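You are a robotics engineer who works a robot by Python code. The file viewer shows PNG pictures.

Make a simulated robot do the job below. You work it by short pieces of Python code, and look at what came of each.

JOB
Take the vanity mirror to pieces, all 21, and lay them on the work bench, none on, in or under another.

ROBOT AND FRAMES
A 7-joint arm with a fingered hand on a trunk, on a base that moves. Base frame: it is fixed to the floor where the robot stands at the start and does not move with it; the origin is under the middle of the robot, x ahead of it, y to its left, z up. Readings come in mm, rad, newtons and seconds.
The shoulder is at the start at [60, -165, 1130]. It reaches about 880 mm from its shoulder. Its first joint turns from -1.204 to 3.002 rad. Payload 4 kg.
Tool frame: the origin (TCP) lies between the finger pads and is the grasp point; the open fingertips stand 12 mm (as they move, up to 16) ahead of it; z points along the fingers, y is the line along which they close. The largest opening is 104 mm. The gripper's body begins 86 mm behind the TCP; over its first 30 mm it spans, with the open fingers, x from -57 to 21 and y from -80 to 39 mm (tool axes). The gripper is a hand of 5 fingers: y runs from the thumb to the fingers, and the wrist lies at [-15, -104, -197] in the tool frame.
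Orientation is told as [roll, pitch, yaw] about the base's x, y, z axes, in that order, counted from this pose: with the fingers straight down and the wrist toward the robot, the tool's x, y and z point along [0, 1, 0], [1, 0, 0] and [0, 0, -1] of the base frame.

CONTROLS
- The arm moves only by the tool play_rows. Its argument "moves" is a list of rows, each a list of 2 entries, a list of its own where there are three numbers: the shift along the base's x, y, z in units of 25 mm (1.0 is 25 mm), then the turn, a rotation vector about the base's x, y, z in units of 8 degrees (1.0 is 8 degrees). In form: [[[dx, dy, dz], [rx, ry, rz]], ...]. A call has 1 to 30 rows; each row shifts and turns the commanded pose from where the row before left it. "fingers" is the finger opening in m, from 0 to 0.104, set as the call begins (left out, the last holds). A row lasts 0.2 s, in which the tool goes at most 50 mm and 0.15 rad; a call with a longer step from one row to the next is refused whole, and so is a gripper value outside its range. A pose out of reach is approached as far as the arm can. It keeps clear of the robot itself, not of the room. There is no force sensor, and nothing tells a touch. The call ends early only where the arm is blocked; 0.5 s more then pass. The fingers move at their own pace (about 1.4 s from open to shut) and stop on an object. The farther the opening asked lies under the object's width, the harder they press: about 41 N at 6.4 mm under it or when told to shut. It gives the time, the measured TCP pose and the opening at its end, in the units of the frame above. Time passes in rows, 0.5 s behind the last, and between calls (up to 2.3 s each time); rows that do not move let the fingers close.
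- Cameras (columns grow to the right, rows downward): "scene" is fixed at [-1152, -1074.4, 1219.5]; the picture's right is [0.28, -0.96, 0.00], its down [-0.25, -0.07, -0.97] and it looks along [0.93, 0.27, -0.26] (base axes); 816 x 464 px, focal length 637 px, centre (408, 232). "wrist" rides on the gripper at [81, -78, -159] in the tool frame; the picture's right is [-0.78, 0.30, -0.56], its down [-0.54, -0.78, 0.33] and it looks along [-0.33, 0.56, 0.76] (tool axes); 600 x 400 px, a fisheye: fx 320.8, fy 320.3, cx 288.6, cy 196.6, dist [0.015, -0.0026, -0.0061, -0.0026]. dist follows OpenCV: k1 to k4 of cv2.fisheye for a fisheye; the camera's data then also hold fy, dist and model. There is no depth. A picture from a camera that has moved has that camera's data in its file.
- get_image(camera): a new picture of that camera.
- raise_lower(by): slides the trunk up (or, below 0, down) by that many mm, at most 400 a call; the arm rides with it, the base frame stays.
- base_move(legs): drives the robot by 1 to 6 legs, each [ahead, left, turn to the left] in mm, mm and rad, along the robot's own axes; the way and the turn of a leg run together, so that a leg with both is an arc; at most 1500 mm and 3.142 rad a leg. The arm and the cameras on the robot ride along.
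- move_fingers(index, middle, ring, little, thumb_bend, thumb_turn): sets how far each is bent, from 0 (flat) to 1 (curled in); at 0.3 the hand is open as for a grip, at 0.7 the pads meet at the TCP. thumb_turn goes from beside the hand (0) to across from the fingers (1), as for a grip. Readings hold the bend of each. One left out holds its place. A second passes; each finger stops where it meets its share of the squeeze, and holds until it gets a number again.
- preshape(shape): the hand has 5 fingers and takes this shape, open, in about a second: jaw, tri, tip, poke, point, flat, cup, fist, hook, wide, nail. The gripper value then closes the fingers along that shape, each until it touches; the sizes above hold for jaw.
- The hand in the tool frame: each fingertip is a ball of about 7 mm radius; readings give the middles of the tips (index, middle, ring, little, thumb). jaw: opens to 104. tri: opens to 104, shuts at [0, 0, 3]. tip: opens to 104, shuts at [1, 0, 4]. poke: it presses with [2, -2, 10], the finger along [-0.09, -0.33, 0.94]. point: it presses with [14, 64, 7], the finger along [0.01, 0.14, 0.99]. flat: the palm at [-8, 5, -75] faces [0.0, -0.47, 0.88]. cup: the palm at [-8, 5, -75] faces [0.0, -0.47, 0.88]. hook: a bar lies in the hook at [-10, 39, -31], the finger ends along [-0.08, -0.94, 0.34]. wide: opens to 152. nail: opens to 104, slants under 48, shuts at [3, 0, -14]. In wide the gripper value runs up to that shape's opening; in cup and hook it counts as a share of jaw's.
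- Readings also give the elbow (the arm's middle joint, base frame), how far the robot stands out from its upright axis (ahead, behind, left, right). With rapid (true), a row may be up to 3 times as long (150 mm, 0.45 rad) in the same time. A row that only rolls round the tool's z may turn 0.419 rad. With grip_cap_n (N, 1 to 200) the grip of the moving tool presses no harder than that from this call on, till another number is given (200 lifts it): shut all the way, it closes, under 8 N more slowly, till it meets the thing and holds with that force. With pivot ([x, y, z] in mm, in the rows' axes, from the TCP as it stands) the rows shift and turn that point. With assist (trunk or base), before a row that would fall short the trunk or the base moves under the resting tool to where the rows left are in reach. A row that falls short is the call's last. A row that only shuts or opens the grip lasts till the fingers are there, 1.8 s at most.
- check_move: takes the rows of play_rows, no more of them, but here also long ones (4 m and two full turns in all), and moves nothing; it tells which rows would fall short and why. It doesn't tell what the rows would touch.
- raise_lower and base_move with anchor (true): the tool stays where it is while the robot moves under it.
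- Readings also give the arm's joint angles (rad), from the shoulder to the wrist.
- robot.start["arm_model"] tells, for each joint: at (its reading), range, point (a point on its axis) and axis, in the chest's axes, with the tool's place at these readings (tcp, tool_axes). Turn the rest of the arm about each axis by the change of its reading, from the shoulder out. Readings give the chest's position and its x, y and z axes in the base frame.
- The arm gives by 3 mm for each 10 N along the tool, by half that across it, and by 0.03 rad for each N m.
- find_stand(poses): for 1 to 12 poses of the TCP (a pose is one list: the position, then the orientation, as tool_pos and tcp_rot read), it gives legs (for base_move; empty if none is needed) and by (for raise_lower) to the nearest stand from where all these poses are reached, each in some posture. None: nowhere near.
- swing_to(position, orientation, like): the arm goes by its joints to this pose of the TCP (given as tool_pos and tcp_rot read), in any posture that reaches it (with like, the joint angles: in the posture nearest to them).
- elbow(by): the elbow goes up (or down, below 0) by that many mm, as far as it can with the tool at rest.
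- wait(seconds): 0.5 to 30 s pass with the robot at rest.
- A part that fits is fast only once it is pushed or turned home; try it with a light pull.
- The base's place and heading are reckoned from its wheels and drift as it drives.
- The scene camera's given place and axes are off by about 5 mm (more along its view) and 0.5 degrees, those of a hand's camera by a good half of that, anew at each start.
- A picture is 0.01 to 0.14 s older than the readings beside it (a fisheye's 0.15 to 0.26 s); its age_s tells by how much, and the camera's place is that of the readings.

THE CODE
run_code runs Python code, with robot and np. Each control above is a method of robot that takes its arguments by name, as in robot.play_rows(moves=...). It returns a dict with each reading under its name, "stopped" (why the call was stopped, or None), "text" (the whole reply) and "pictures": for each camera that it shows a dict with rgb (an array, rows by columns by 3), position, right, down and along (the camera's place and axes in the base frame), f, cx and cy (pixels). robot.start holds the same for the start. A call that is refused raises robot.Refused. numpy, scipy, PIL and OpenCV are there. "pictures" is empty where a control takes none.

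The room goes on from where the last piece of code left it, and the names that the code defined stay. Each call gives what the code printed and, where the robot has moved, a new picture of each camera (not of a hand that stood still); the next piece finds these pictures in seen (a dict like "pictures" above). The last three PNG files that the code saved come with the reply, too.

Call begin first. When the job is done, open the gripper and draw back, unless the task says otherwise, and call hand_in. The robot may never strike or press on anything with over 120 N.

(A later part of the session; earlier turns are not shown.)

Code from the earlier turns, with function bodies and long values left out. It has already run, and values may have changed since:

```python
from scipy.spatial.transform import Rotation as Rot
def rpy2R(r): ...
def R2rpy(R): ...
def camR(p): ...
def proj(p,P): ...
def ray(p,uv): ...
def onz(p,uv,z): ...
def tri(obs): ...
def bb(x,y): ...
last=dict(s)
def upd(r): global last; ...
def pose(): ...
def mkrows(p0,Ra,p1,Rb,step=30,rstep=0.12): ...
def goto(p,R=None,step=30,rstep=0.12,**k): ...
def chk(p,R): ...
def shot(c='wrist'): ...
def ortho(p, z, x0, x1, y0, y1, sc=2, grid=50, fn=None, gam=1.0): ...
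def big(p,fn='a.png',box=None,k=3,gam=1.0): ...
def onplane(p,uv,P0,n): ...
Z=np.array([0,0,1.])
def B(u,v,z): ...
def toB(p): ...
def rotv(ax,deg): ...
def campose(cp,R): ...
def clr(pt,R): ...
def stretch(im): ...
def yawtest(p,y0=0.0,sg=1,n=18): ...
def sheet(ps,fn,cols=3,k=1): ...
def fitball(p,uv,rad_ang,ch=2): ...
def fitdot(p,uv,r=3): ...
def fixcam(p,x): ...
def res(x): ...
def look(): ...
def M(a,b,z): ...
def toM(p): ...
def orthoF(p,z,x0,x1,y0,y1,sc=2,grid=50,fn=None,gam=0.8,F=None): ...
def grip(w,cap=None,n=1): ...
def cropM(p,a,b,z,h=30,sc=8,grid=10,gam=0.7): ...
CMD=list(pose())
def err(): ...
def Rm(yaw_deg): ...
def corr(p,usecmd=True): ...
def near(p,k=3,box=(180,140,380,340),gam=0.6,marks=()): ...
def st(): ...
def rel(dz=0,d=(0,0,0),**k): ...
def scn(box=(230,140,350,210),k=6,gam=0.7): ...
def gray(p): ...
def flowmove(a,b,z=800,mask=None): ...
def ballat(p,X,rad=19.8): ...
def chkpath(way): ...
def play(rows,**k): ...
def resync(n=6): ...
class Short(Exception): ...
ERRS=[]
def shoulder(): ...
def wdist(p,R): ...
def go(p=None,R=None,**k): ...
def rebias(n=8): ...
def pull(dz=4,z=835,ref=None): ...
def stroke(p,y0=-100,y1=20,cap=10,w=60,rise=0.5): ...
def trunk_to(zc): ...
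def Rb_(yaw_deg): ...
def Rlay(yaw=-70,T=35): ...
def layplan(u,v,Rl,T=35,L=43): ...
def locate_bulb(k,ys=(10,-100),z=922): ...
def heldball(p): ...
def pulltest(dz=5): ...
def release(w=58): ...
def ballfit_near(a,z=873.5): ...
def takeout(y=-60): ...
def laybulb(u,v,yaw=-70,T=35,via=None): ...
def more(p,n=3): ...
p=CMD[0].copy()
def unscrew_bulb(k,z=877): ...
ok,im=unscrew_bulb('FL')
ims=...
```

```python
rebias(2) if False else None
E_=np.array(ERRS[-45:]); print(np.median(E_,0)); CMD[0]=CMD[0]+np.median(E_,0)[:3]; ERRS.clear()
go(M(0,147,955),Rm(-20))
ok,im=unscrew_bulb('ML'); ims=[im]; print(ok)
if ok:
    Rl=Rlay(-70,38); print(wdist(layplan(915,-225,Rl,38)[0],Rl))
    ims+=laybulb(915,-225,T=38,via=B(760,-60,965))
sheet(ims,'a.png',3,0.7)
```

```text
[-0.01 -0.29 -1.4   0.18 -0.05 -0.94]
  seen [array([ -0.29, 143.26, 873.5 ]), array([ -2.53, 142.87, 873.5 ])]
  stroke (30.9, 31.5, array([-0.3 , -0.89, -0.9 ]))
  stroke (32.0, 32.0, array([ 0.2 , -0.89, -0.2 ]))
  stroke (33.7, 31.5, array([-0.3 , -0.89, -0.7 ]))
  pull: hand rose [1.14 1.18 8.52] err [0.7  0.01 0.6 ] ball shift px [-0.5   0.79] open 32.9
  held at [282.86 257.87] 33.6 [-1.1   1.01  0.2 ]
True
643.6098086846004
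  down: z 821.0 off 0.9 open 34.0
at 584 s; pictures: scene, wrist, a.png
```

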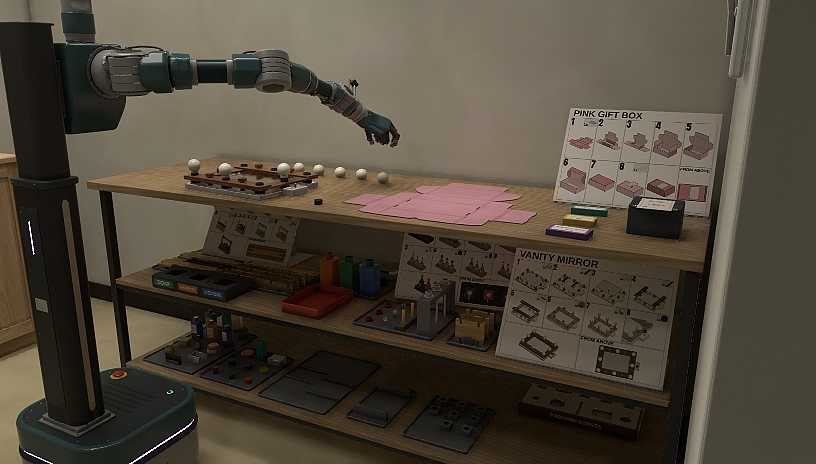

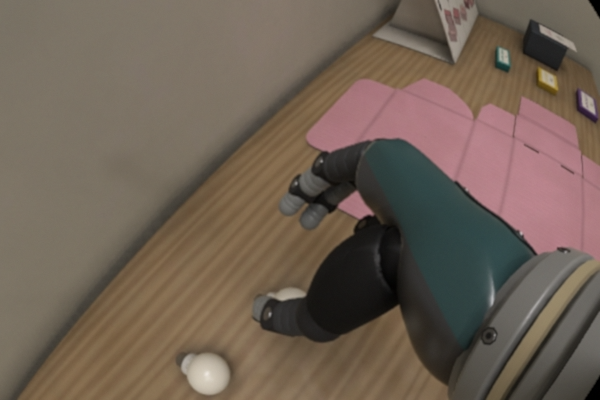

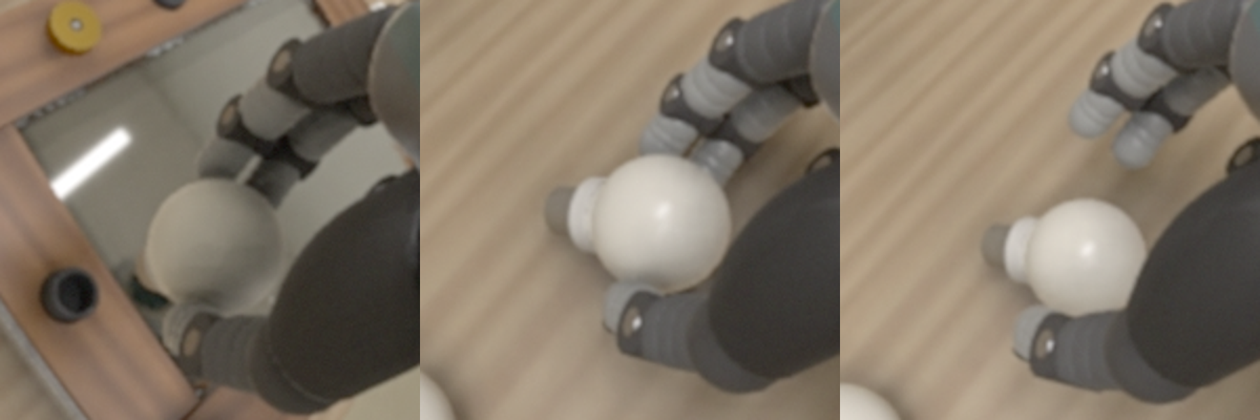

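```python
go(M(0,-147,950),Rm(-20))
ok,im=unscrew_bulb('MR'); ims=[im]; print(ok)
if ok: ims+=laybulb(835,-140,T=35)
sheet(ims,'a.png',3,0.7)
```

```text
seen [array([   0.02, -146.94,  873.5 ]), array([  -2.15, -147.18,  873.5 ])]
  stroke (32.6, 32.0, array([ 0.24, -0.42,  1.4 ]))
  stroke (33.4, 32.7, array([1.24, 0.08, 0.3 ]))
off by [-0.06  0.28 -0.3 ] [-0.16 -0.03 -1.94]
  stroke (33.8, 31.9, array([ 1.64, -2.32,  1.7 ]))
off by [ 0.24  0.98 -0.3 ] [ 0.03  0.12 -1.85]
off by [ 0.04  0.78 -0.1 ] [ 0.02  0.18 -1.79]
  pull: hand rose [-0.39 -0.82  6.48] err [-0.06  1.48  0.8 ] ball shift px [-0.32  0.57] open 32.5
  held at [284.55 256.51] 32.7 [-1.46 -0.02 -0.2 ]
True
off by [ 0.48 -0.69  1.  ] [ 1.11 -0.09 -1.62]
off by [ 0.48 -0.69  0.98] [ 1.   -0.11 -1.74]
off by [-0.02 -0.79  1.18] [ 1.   -0.11 -1.74]
off by [ 1.08 -0.89  1.48] [ 1.   -0.11 -1.74]
  down: z 823.6 off 1.2 open 28.7
at 660 s; pictures: scene, wrist, a.png
```

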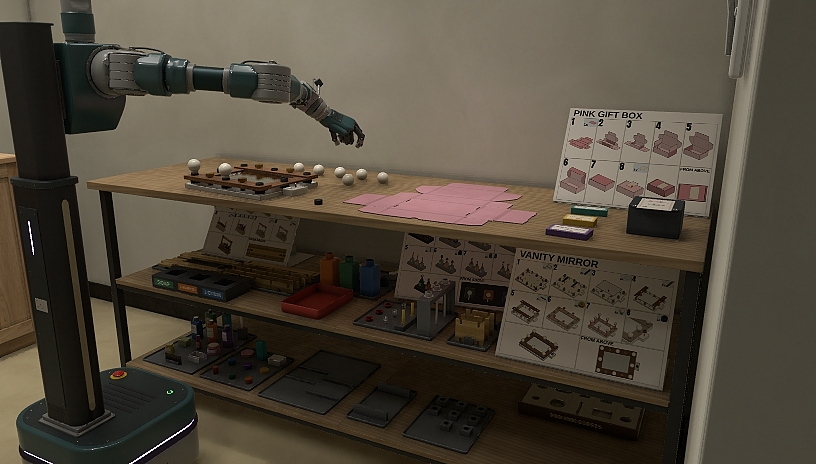

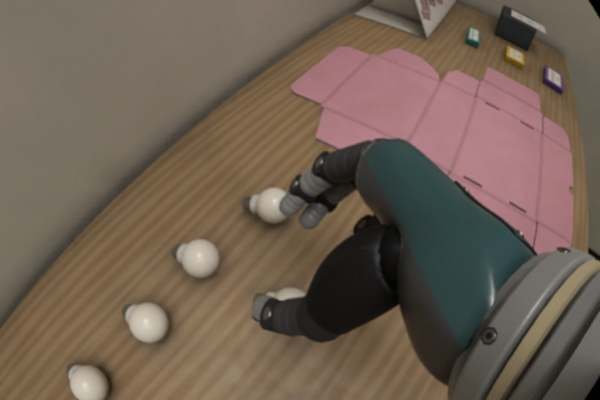

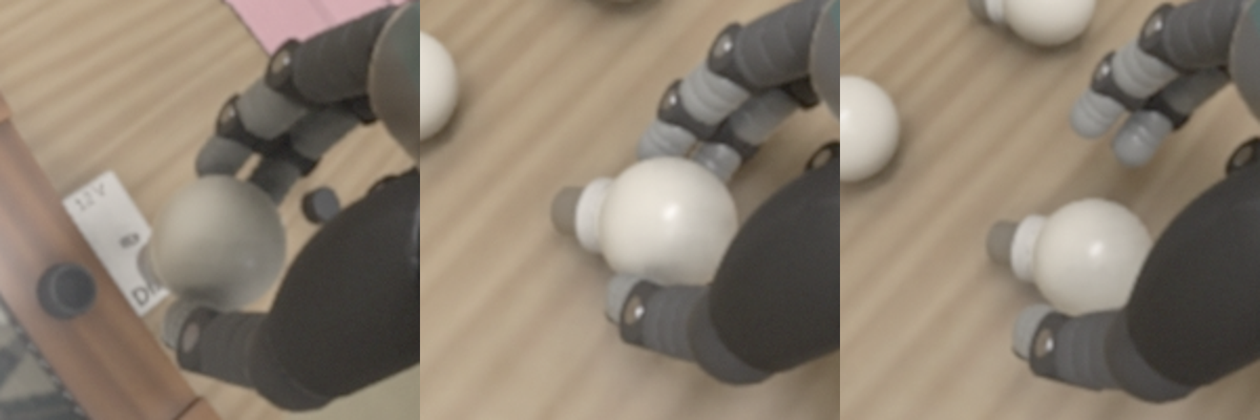

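```python
def rebias_med(n=8):
    m=np.median(np.array(ERRS[-n:]),0); CMD[0]=CMD[0]+m[:3]; CMD[1]=Rot.from_rotvec(np.radians(m[3:])).as_matrix()@CMD[1]; ERRS.clear(); print('rebias',m)
def sync(n=6):
    ERRS.clear()
    for i in range(n): rel(6 if i%2==0 else -6,quiet=True,check=False,tol=15)
    rebias(n)
go(M(20,50,940),Rm(-30),quiet=True); trunk_to(1280); go(M(20,50,945),quiet=True); sync()
go(M(-106,147,935),Rm(-20))
ok,im=unscrew_bulb('NL'); ims=[im]; print(ok)
if ok: ims+=laybulb(820,-232,T=35,via=B(680,0,965))
sheet(ims,'a.png',3,0.7)
```

```text
rebias [-0.66  0.91  3.12  0.12 -0.35 -1.88]
  seen [array([-105.34,  142.79,  873.5 ]), array([-108.2 ,  141.29,  873.5 ])]
  stroke (33.7, 32.2, array([ 1.03, -0.7 , -1.2 ]))
  stroke (31.7, 31.2, array([ 0.93,  2.  , -1.2 ]))
  stroke (31.6, 31.1, array([ 0.23, -0.1 , -1.6 ]))
  pull: hand rose [-0.68 -0.94  4.85] err [ 0.03  0.9  -0.8 ] ball shift px [-0.24  0.13] open 31.5
  held at [285.88 257.61] 31.5 [ 0.03  0.7  -3.1 ]
True
  down: z 822.0 off -1.3 open 28.4
at 748 s; pictures: scene, wrist, a.png
```

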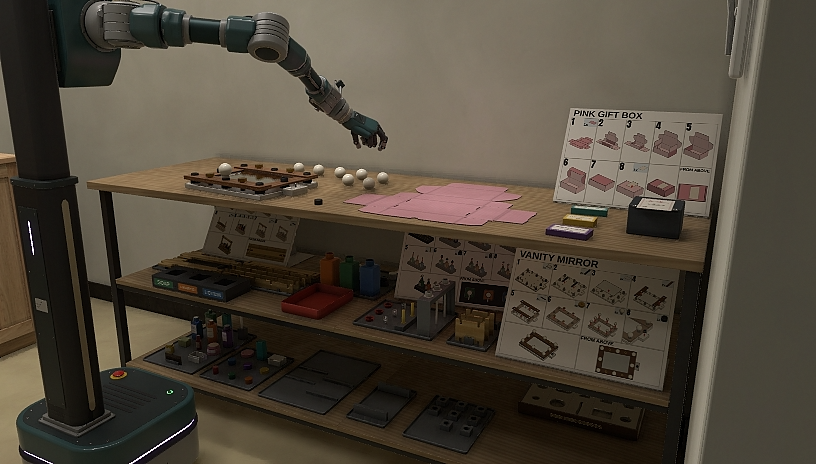

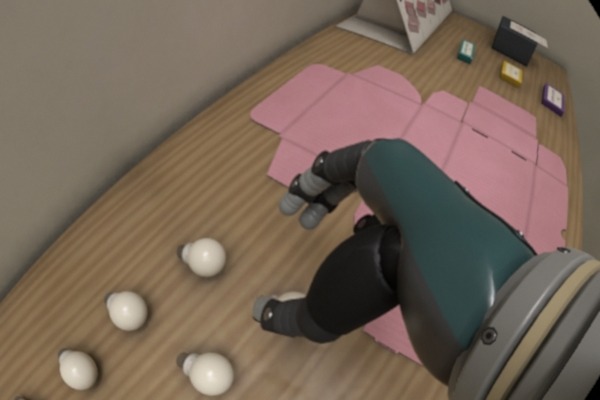

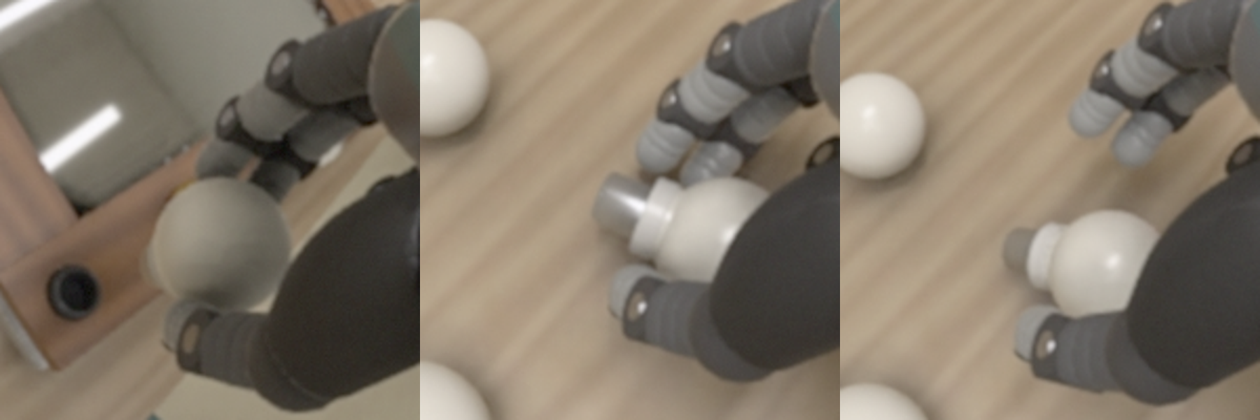

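```python
go(M(0,-60,945),Rm(-30)); go(M(-106,0,925),Rm(-10))
ok,im=unscrew_bulb('NM',z=878.5); ims=[im]; print(ok)
if ok: ims+=laybulb(725,-190,T=35)
sheet(ims,'a.png',3,0.7)
```

```text
seen [array([-105.77,   -2.12,  873.5 ]), array([-107.39,   -3.87,  873.5 ])]
Traceback (most recent call last):
  File "code48", line 5, in unscrew_bulb
    print('  stroke',stroke(p,-105,15)); release()
                     ~~~~~~^^^^^^^^^^^
  File "code34", line 8, in stroke
    go(p+Z*rise,Rm(y1),rstep=0.1,quiet=True)
    ~~^^^^^^^^^^^^^^^^^^^^^^^^^^^^^^^^^^^^^^
  File "code33", line 13, in go
    return _go(p,R,**k)
  File "code32", line 12, in go
    if not t.startswith('every'): raise Short('not moved: '+t.split('\nfingertips')[0])
                                  ^^^^^^^^^^^^^^^^^^^^^^^^^^^^^^^^^^^^^^^^^^^^^^^^^^^^^
Short: not moved: would fall short: row 20, 21 (row 20: joint 3, 5 at its end (1 is at the shoulder); short by 2.0 mm and 0.052 rad; another posture of the arm reaches the last pose; with assist the robot looks for a place from which the rows are in reach)
at 762 s; pictures: scene, wrist
```

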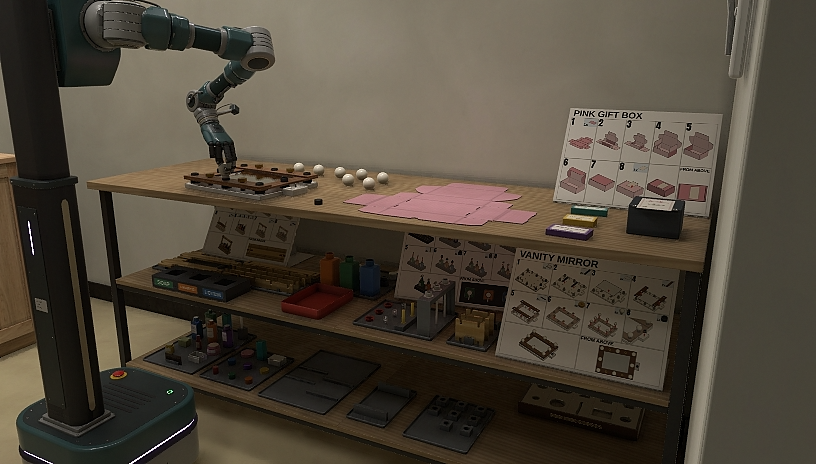

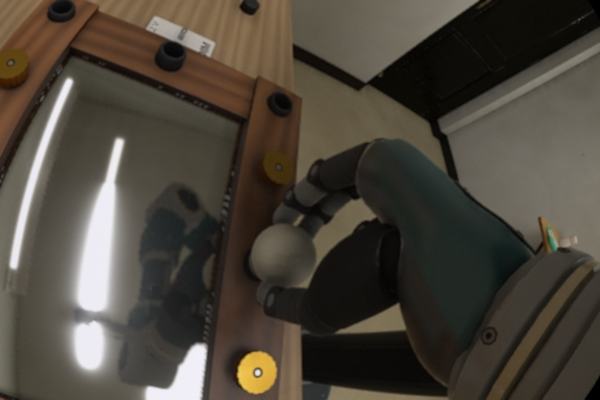

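```python
p=CMD[0].copy()
for i in range(4):
    print(stroke(p,-105,-12)); release()
go(p,Rm(-60)); ok,im=takeout(); ims=[im]; print(ok)
if ok: ims+=laybulb(725,-190,T=35)
sheet(ims,'a.png',3,0.7)
```

```text
(33.0, 32.3, array([ 0.98, -0.18, -2.7 ]))
(34.7, 32.8, array([ 1.48,  0.62, -3.4 ]))
(33.1, 32.0, array([ 0.58,  0.72, -2.1 ]))
(32.4, 32.0, array([-0.42, -0.08, -2.8 ]))
  pull: hand rose [-0.55 -0.07  2.27] err [ 0.48  1.42 -3.5 ] ball shift px [-0.26  0.05] open 32.5
False
at 810 s; pictures: scene, wrist, a.png
```

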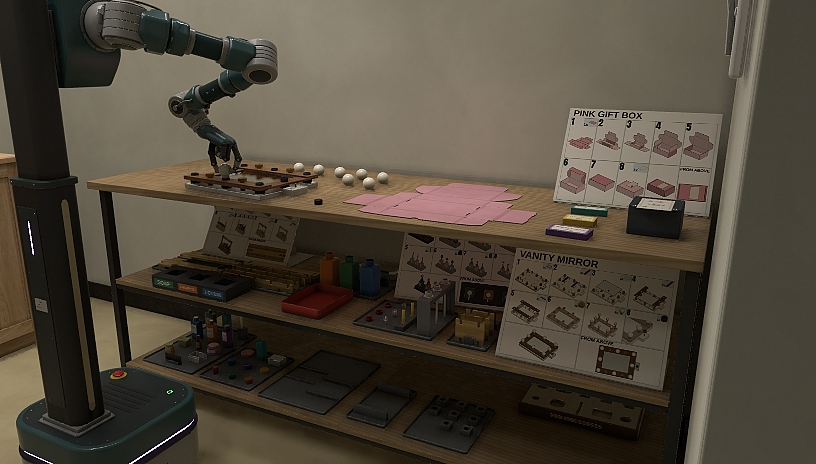

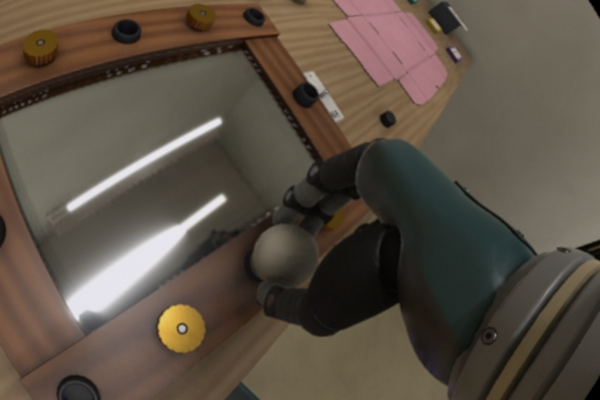

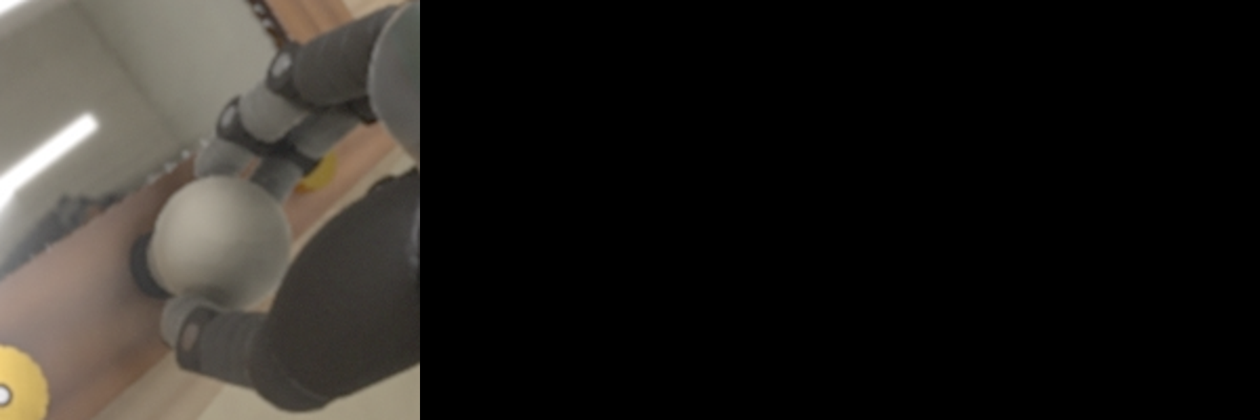

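```python
release(); CMD[0]=CMD[0]-Z*2; p[2]=877.5
print(stroke(p,-105,-12)); release()
go(p,Rm(-60)); ok,im=takeout(); ims=[im]; print(ok)
if ok: ims+=laybulb(725,-190,T=35)
sheet(ims,'a.png',3,0.7)
```

```text
(32.2, 33.2, array([1.98, 1.02, 0.  ]))
  pull: hand rose [ 0.18 -0.76  5.55] err [ 1.98  1.72 -0.2 ] ball shift px [-0.2   0.03] open 30.3
  held at [286.02 260.08] 30.3 [ 0.18  1.52 -2.3 ]
True
off by [ 1.38  2.46 -4.22] [ 0.32  0.21 -0.59]
Traceback (most recent call last):
  File "code54", line 5, in <module>
    if ok: ims+=laybulb(725,-190,T=35)
                ~~~~~~~^^^^^^^^^^^^^^^
  File "code46", line 6, in laybulb
    go(top,Rl); go(pl[0]+Z*40,step=20); go(pl[0]+Z*15,step=12); go(pl[0]+Z*2,step=6); grip(min(31,last['opening']-2.5),5)
                                        ~~^^^^^^^^^^^^^^^^^^^^
  File "code33", line 13, in go
    return _go(p,R,**k)
  File "code32", line 12, in go
    if not t.startswith('every'): raise Short('not moved: '+t.split('\nfingertips')[0])
                                  ^^^^^^^^^^^^^^^^^^^^^^^^^^^^^^^^^^^^^^^^^^^^^^^^^^^^^
Short: not moved: would fall short: row 3 (row 3: joint 5 at its end (1 is at the shoulder); short by 6.0 mm and 0.017 rad; another posture of the arm reaches the last pose; with assist the robot looks for a place from which the rows are in reach)
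at 837 s; pictures: scene, wrist
```

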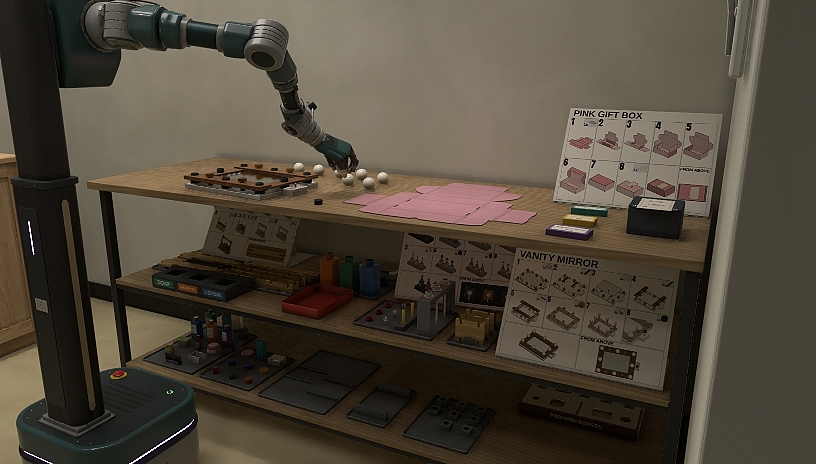

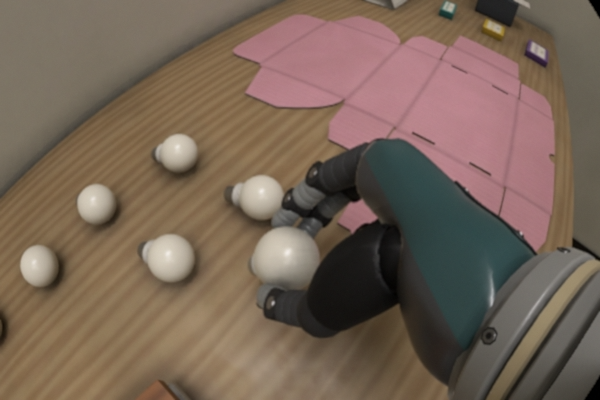

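```python
print(last['joint angles'])
rel(130); trunk_to(1160); sync(4)
ims=laybulb(725,-190,T=35)
go(B(700,-60,1000),Rb_(-30)); v=look()
sheet(ims,'a.png',3,0.7); orthoF(v,820,480,1100,-400,300,1.5,100,'b.png',F=B)
```

```text
[1.363, 1.14, -2.084, 1.539, -2.85, 0.78, -0.367]
rebias [ 2.18  1.29 -1.34  0.32  0.21 -0.68]
  down: z 822.5 off -0.6 open 29.9
at 863 s; pictures: scene, wrist, a.png, b.png
```

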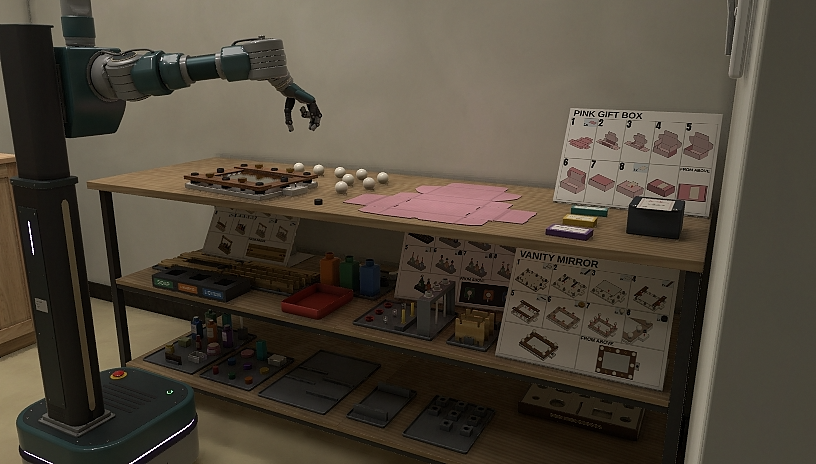

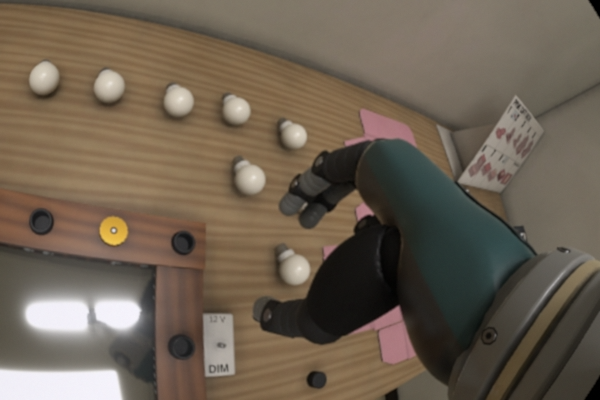

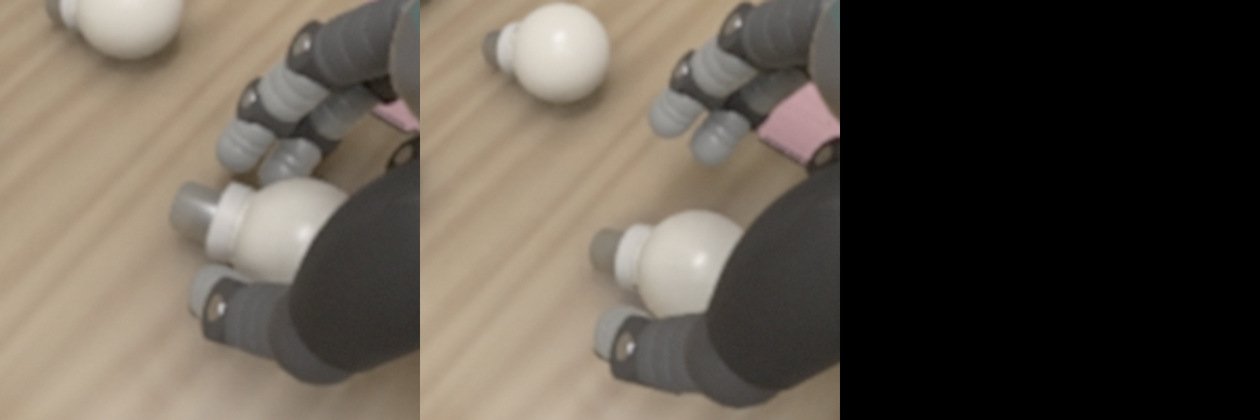

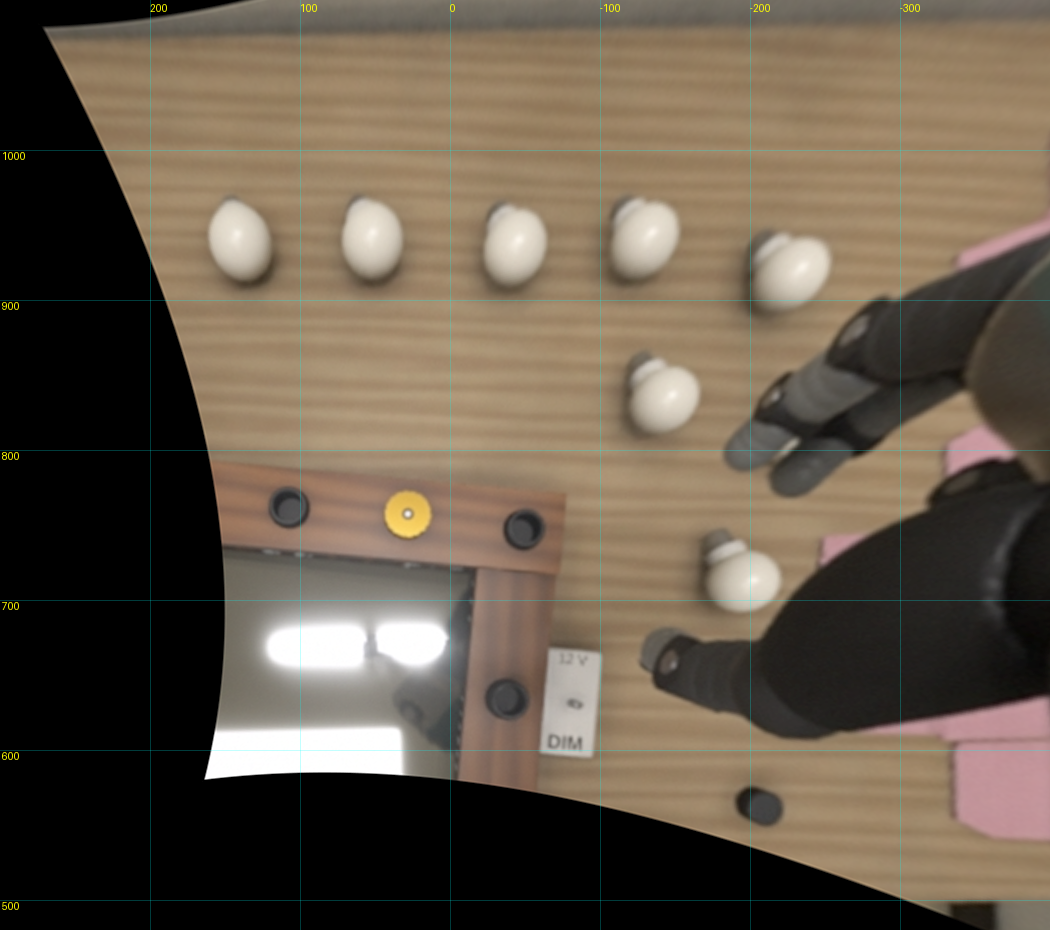

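```python
NP={'FR':(106,-73.5),'FL':(106,73.5),'NR':(-106,-73.5),'NL':(-106,73.5)}
def fitdisc(p,X,rad=14):
    # centre dot (stud) of a nut: dark ring around bright stud
    return fitdot(p,proj(p,X)[0],5)
NV=[]
for y,z in [(10,900),(-45,880),(-105,900)]:
    go(M(104,-74,z),Rm(y),fingers=0.05); NV.append(look())
sheet([cropM(p,104,-74,z,30,9,5) for z in (853,841) for p in NV],'a.png',3)
```

```text
at 871 s; pictures: scene, wrist, a.png
```

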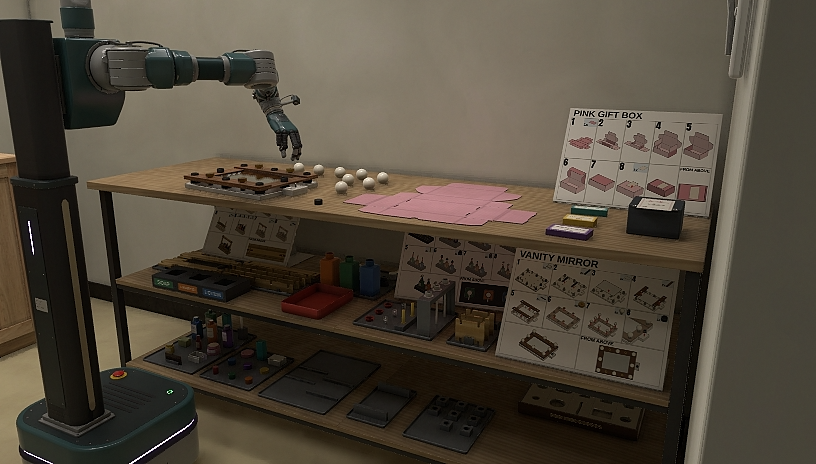

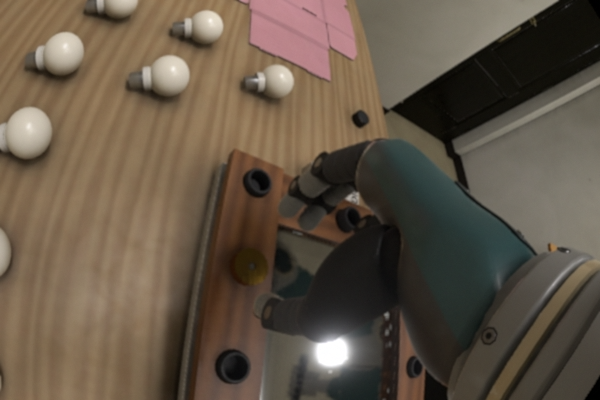

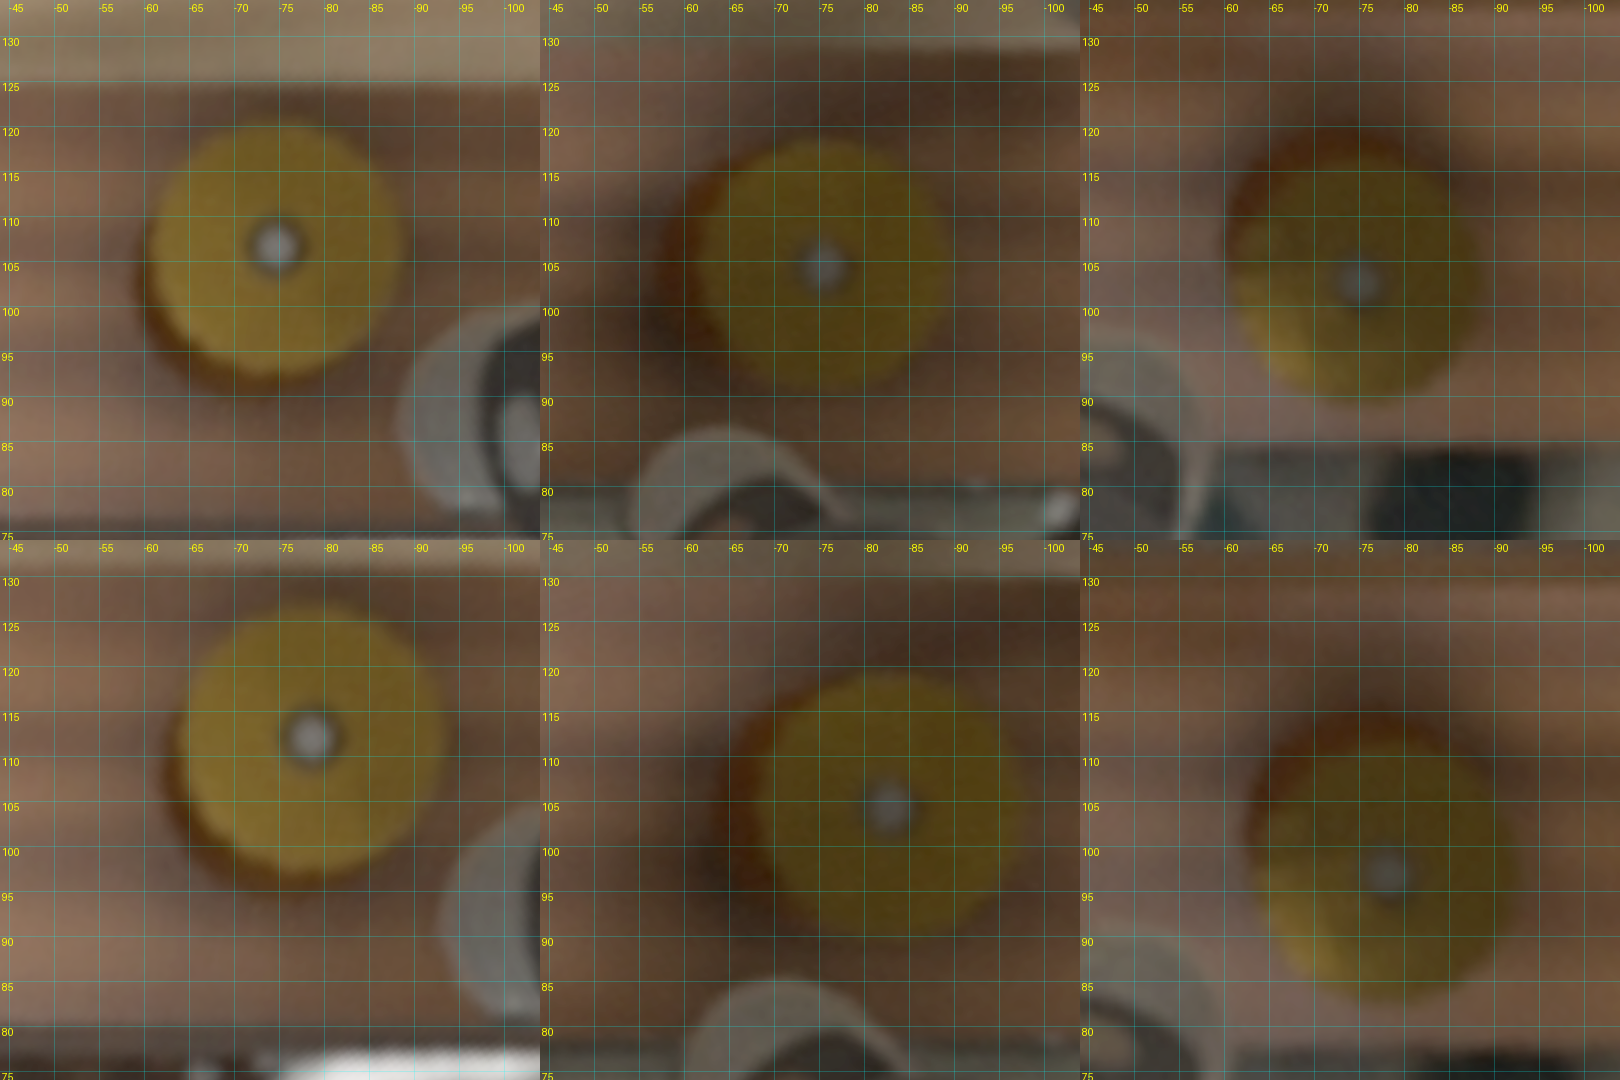

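```python
pn=M(104.5,-73.5,0)
go(pn+Z*864,Rm(-90),step=10,fingers=0.042); a0=look(); z0=pose()[0][2]
for z in (861,859,857,855,853,851,849):
    go(pn+Z*z,step=2,quiet=True,check=False); b=look(); m=flowmove(a0,b,842)[0]; print(z,pose()[0][2],round(z0+m[2],1),last['fingertips'][0],last['fingertips'][4])
    if z0+m[2]-z>3.5 and err()[0][2]>2: break
near(b).save('a.png'); scn((260,140,330,200),10).save('b.png')
```

```text
861 857.9 857.4 [8.7, 27.8, 4.4] [-0.2, -29.4, 3.0]
859 857.5 857.5 [8.7, 27.8, 4.4] [-0.2, -29.4, 3.0]
857 855.4 856.1 [8.7, 27.8, 4.4] [-0.2, -29.4, 3.0]
855 854.9 856.7 [8.7, 27.8, 4.4] [-0.2, -29.4, 3.0]
853 855.6 855.5 [9.2, 27.3, 4.3] [-0.2, -29.7, 3.2]
851 854.3 855.0 [8.5, 28.8, 3.8] [-0.6, -28.2, 3.5]
at 879 s; pictures: scene, wrist, a.png, b.png
```

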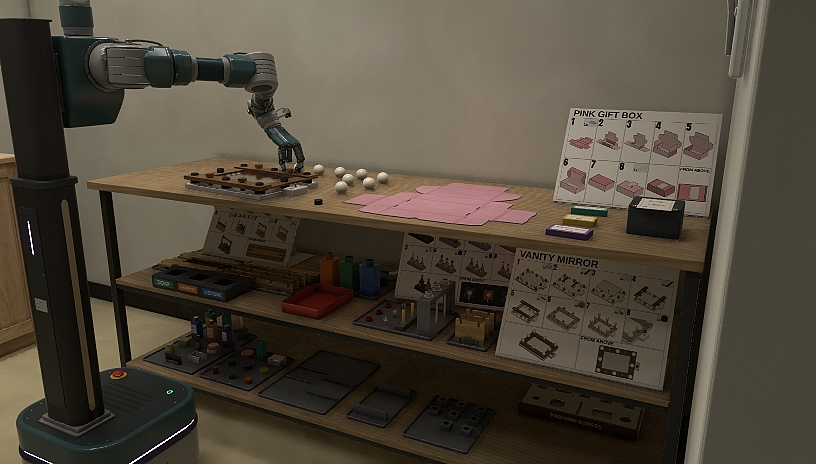

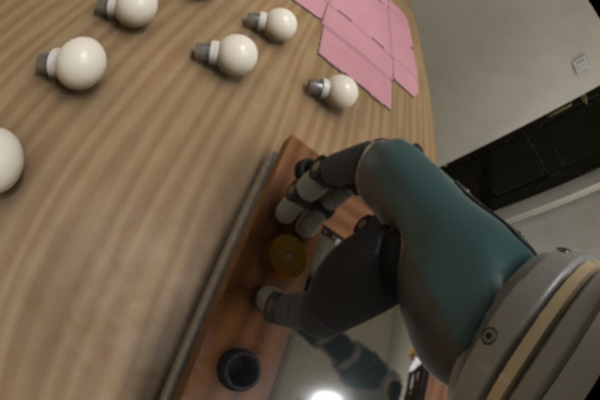

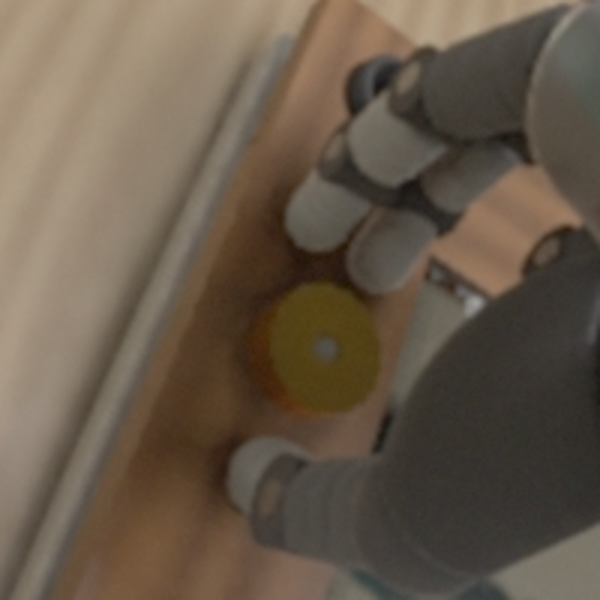

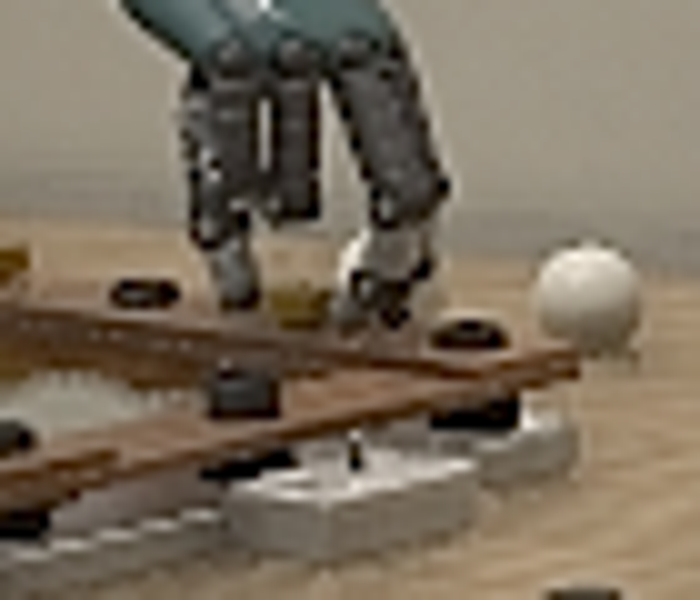

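```python
go(pn+Z*870,quiet=True); sync(6)
p=pn+Z*856.5
go(p,step=5); a=look(); st()
go(p,Rm(-105)); grip(0,12); grip(0,12,1); b=look(); st()
go(p+Z*0.3,Rm(15),rstep=0.1,quiet=True); c=look(); st()
sheet([near(x,4,(210,180,360,330),0.5) for x in (a,b,c)],'a.png',3)
```

```text
rebias [-1.04 -0.27 -0.97 -0.08  0.14  0.08]
tcp [105.5  -72.87 856.  ] err [ 1.14  0.31 -0.5 ] open 42.7 tips [9.2, 28.0, 4.1] [-8.8, 28.0, 3.7] [0.3, -28.8, 2.9]
tcp [105.22 -72.96 857.9 ] err [0.84 0.31 1.4 ] open 18.8 tips [9.3, 14.1, 4.0] [-9.2, 16.8, 3.8] [-0.7, -17.7, 3.2]
tcp [103.55 -72.63 856.4 ] err [-0.66  1.11 -0.4 ] open 18.3 tips [9.3, 14.1, 4.0] [-8.5, 15.9, 3.7] [-0.7, -17.7, 3.2]
at 894 s; pictures: scene, wrist, a.png
```

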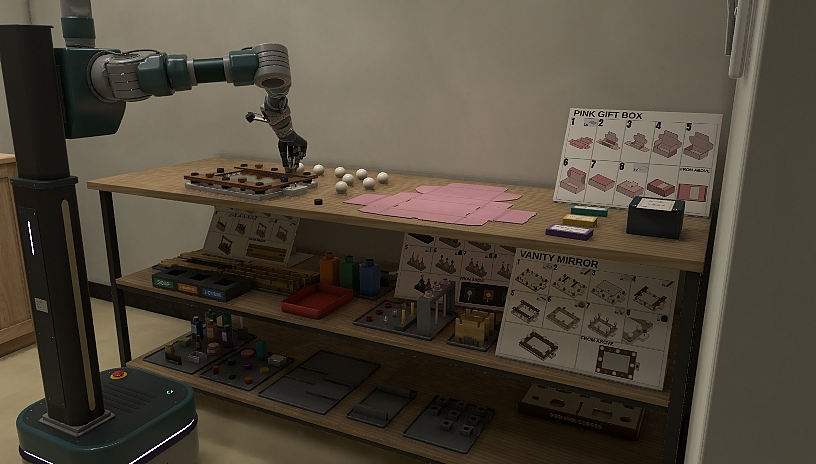

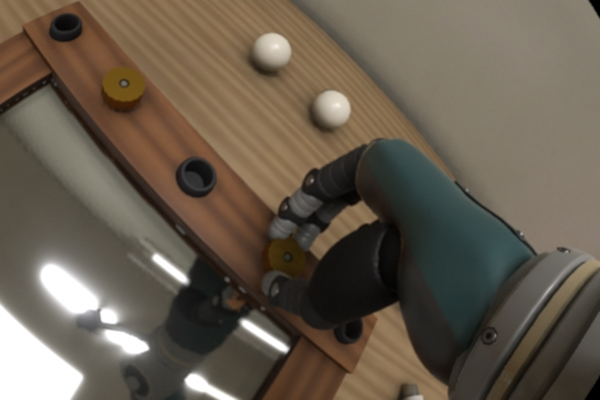

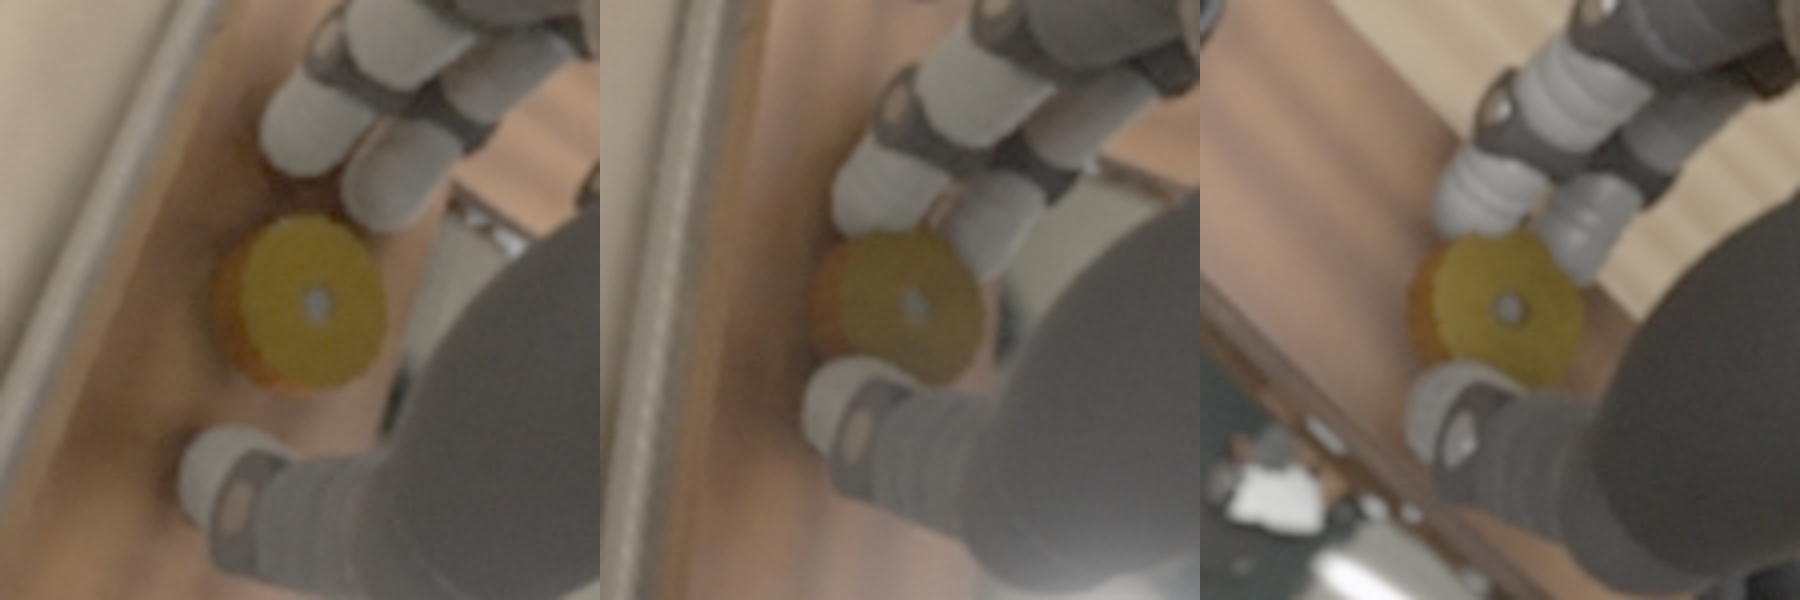

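```python
def nn_(x): return near(x,4,(210,180,360,330),0.5)
def nutpull(dz=5):
    a,b,m,e=pull(dz,842); print('  pull rose',m,'err',e,'open',last['opening']); return a,b,m[2]
for i in range(2):
    release(42); print(stroke(p,-105,15,12,rise=0.3))
release(42); go(p,Rm(0)); grip(0,12); grip(0,12,1)
a,b,h=nutpull()
sheet([nn_(a),nn_(b)],'a.png',3)
```

```text
(17.7, 18.2, array([-0.96,  0.71, -1.4 ]))
(20.6, 20.5, array([-0.16, -0.19, -0.6 ]))
  pull rose [-0.22  0.    0.91] err [-0.56 -0.39 -3.7 ] open 17.8
at 926 s; pictures: scene, wrist, a.png
```

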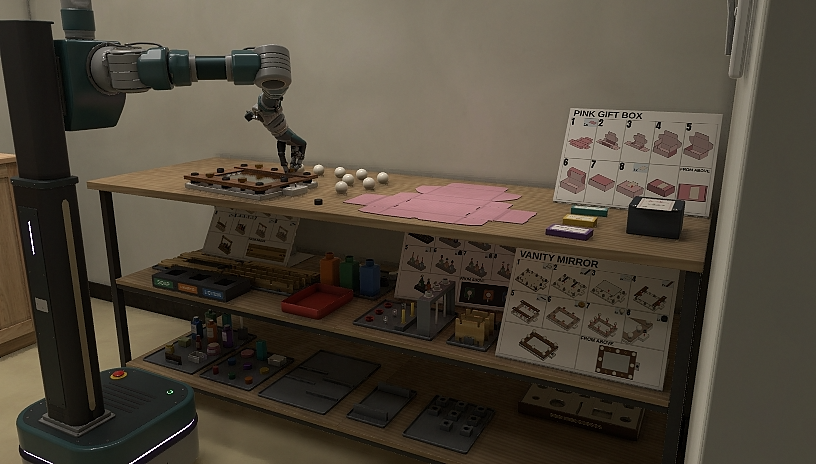

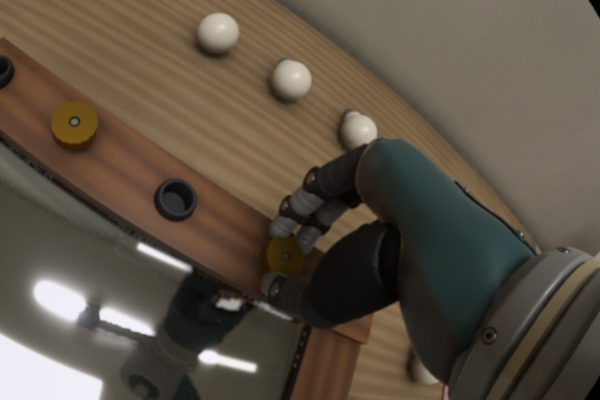

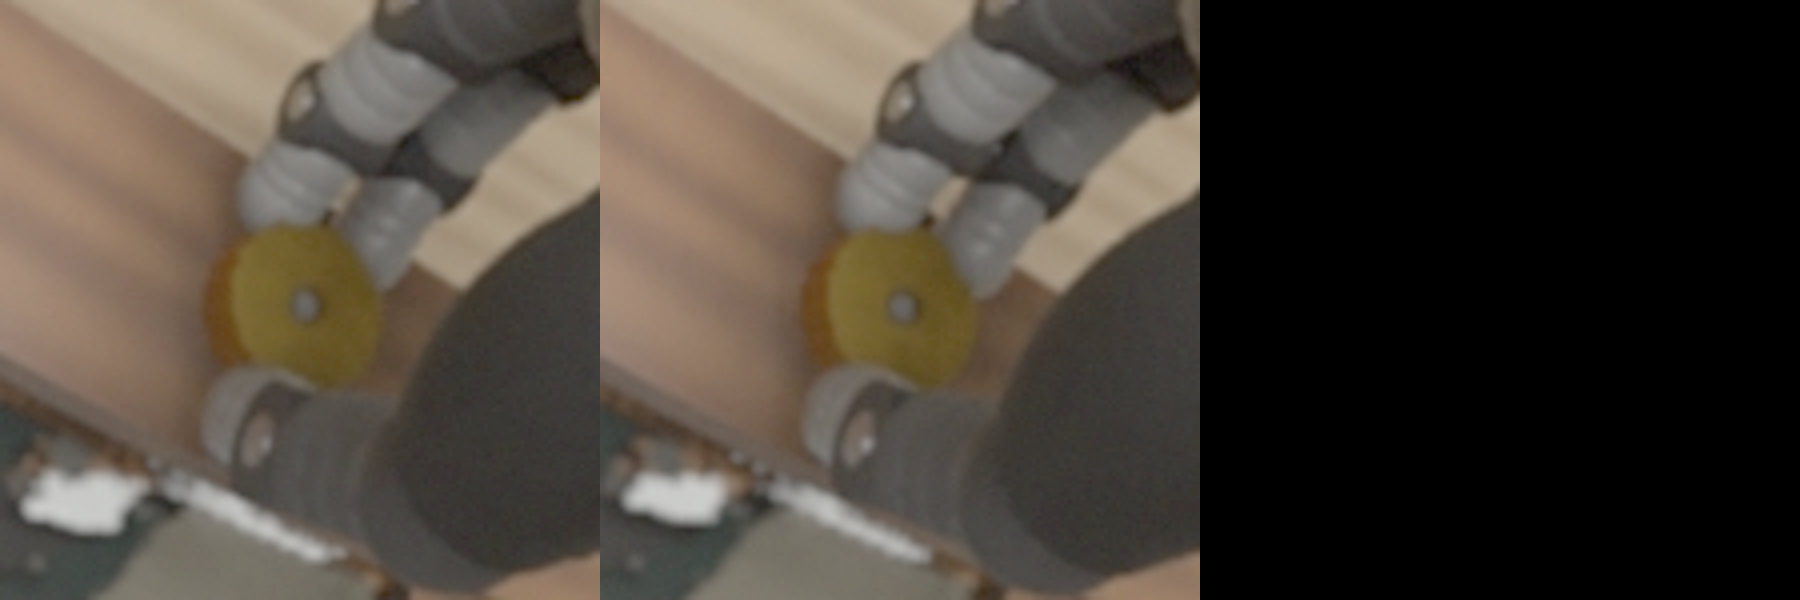

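```python
rel(-5,step=2.5,quiet=True)
for i in range(3):
    release(42); print(stroke(p,-105,15,20,rise=0.3))
release(42); go(p,Rm(0)); grip(0,12); grip(0,12,1)
a,b,h=nutpull()
sheet([nn_(a),nn_(b)],'a.png',3); scn((260,140,330,200),10).save('b.png')
```

```text
(17.1, 16.1, array([-0.46,  1.11,  0.1 ]))
(19.4, 18.6, array([-2.16,  1.01, -0.4 ]))
(18.8, 16.4, array([-0.76, -0.89, -0.5 ]))
  pull rose [-0.53 -0.09  0.66] err [-1.06  1.11 -3.7 ] open 16.8
at 971 s; pictures: scene, wrist, a.png, b.png
```

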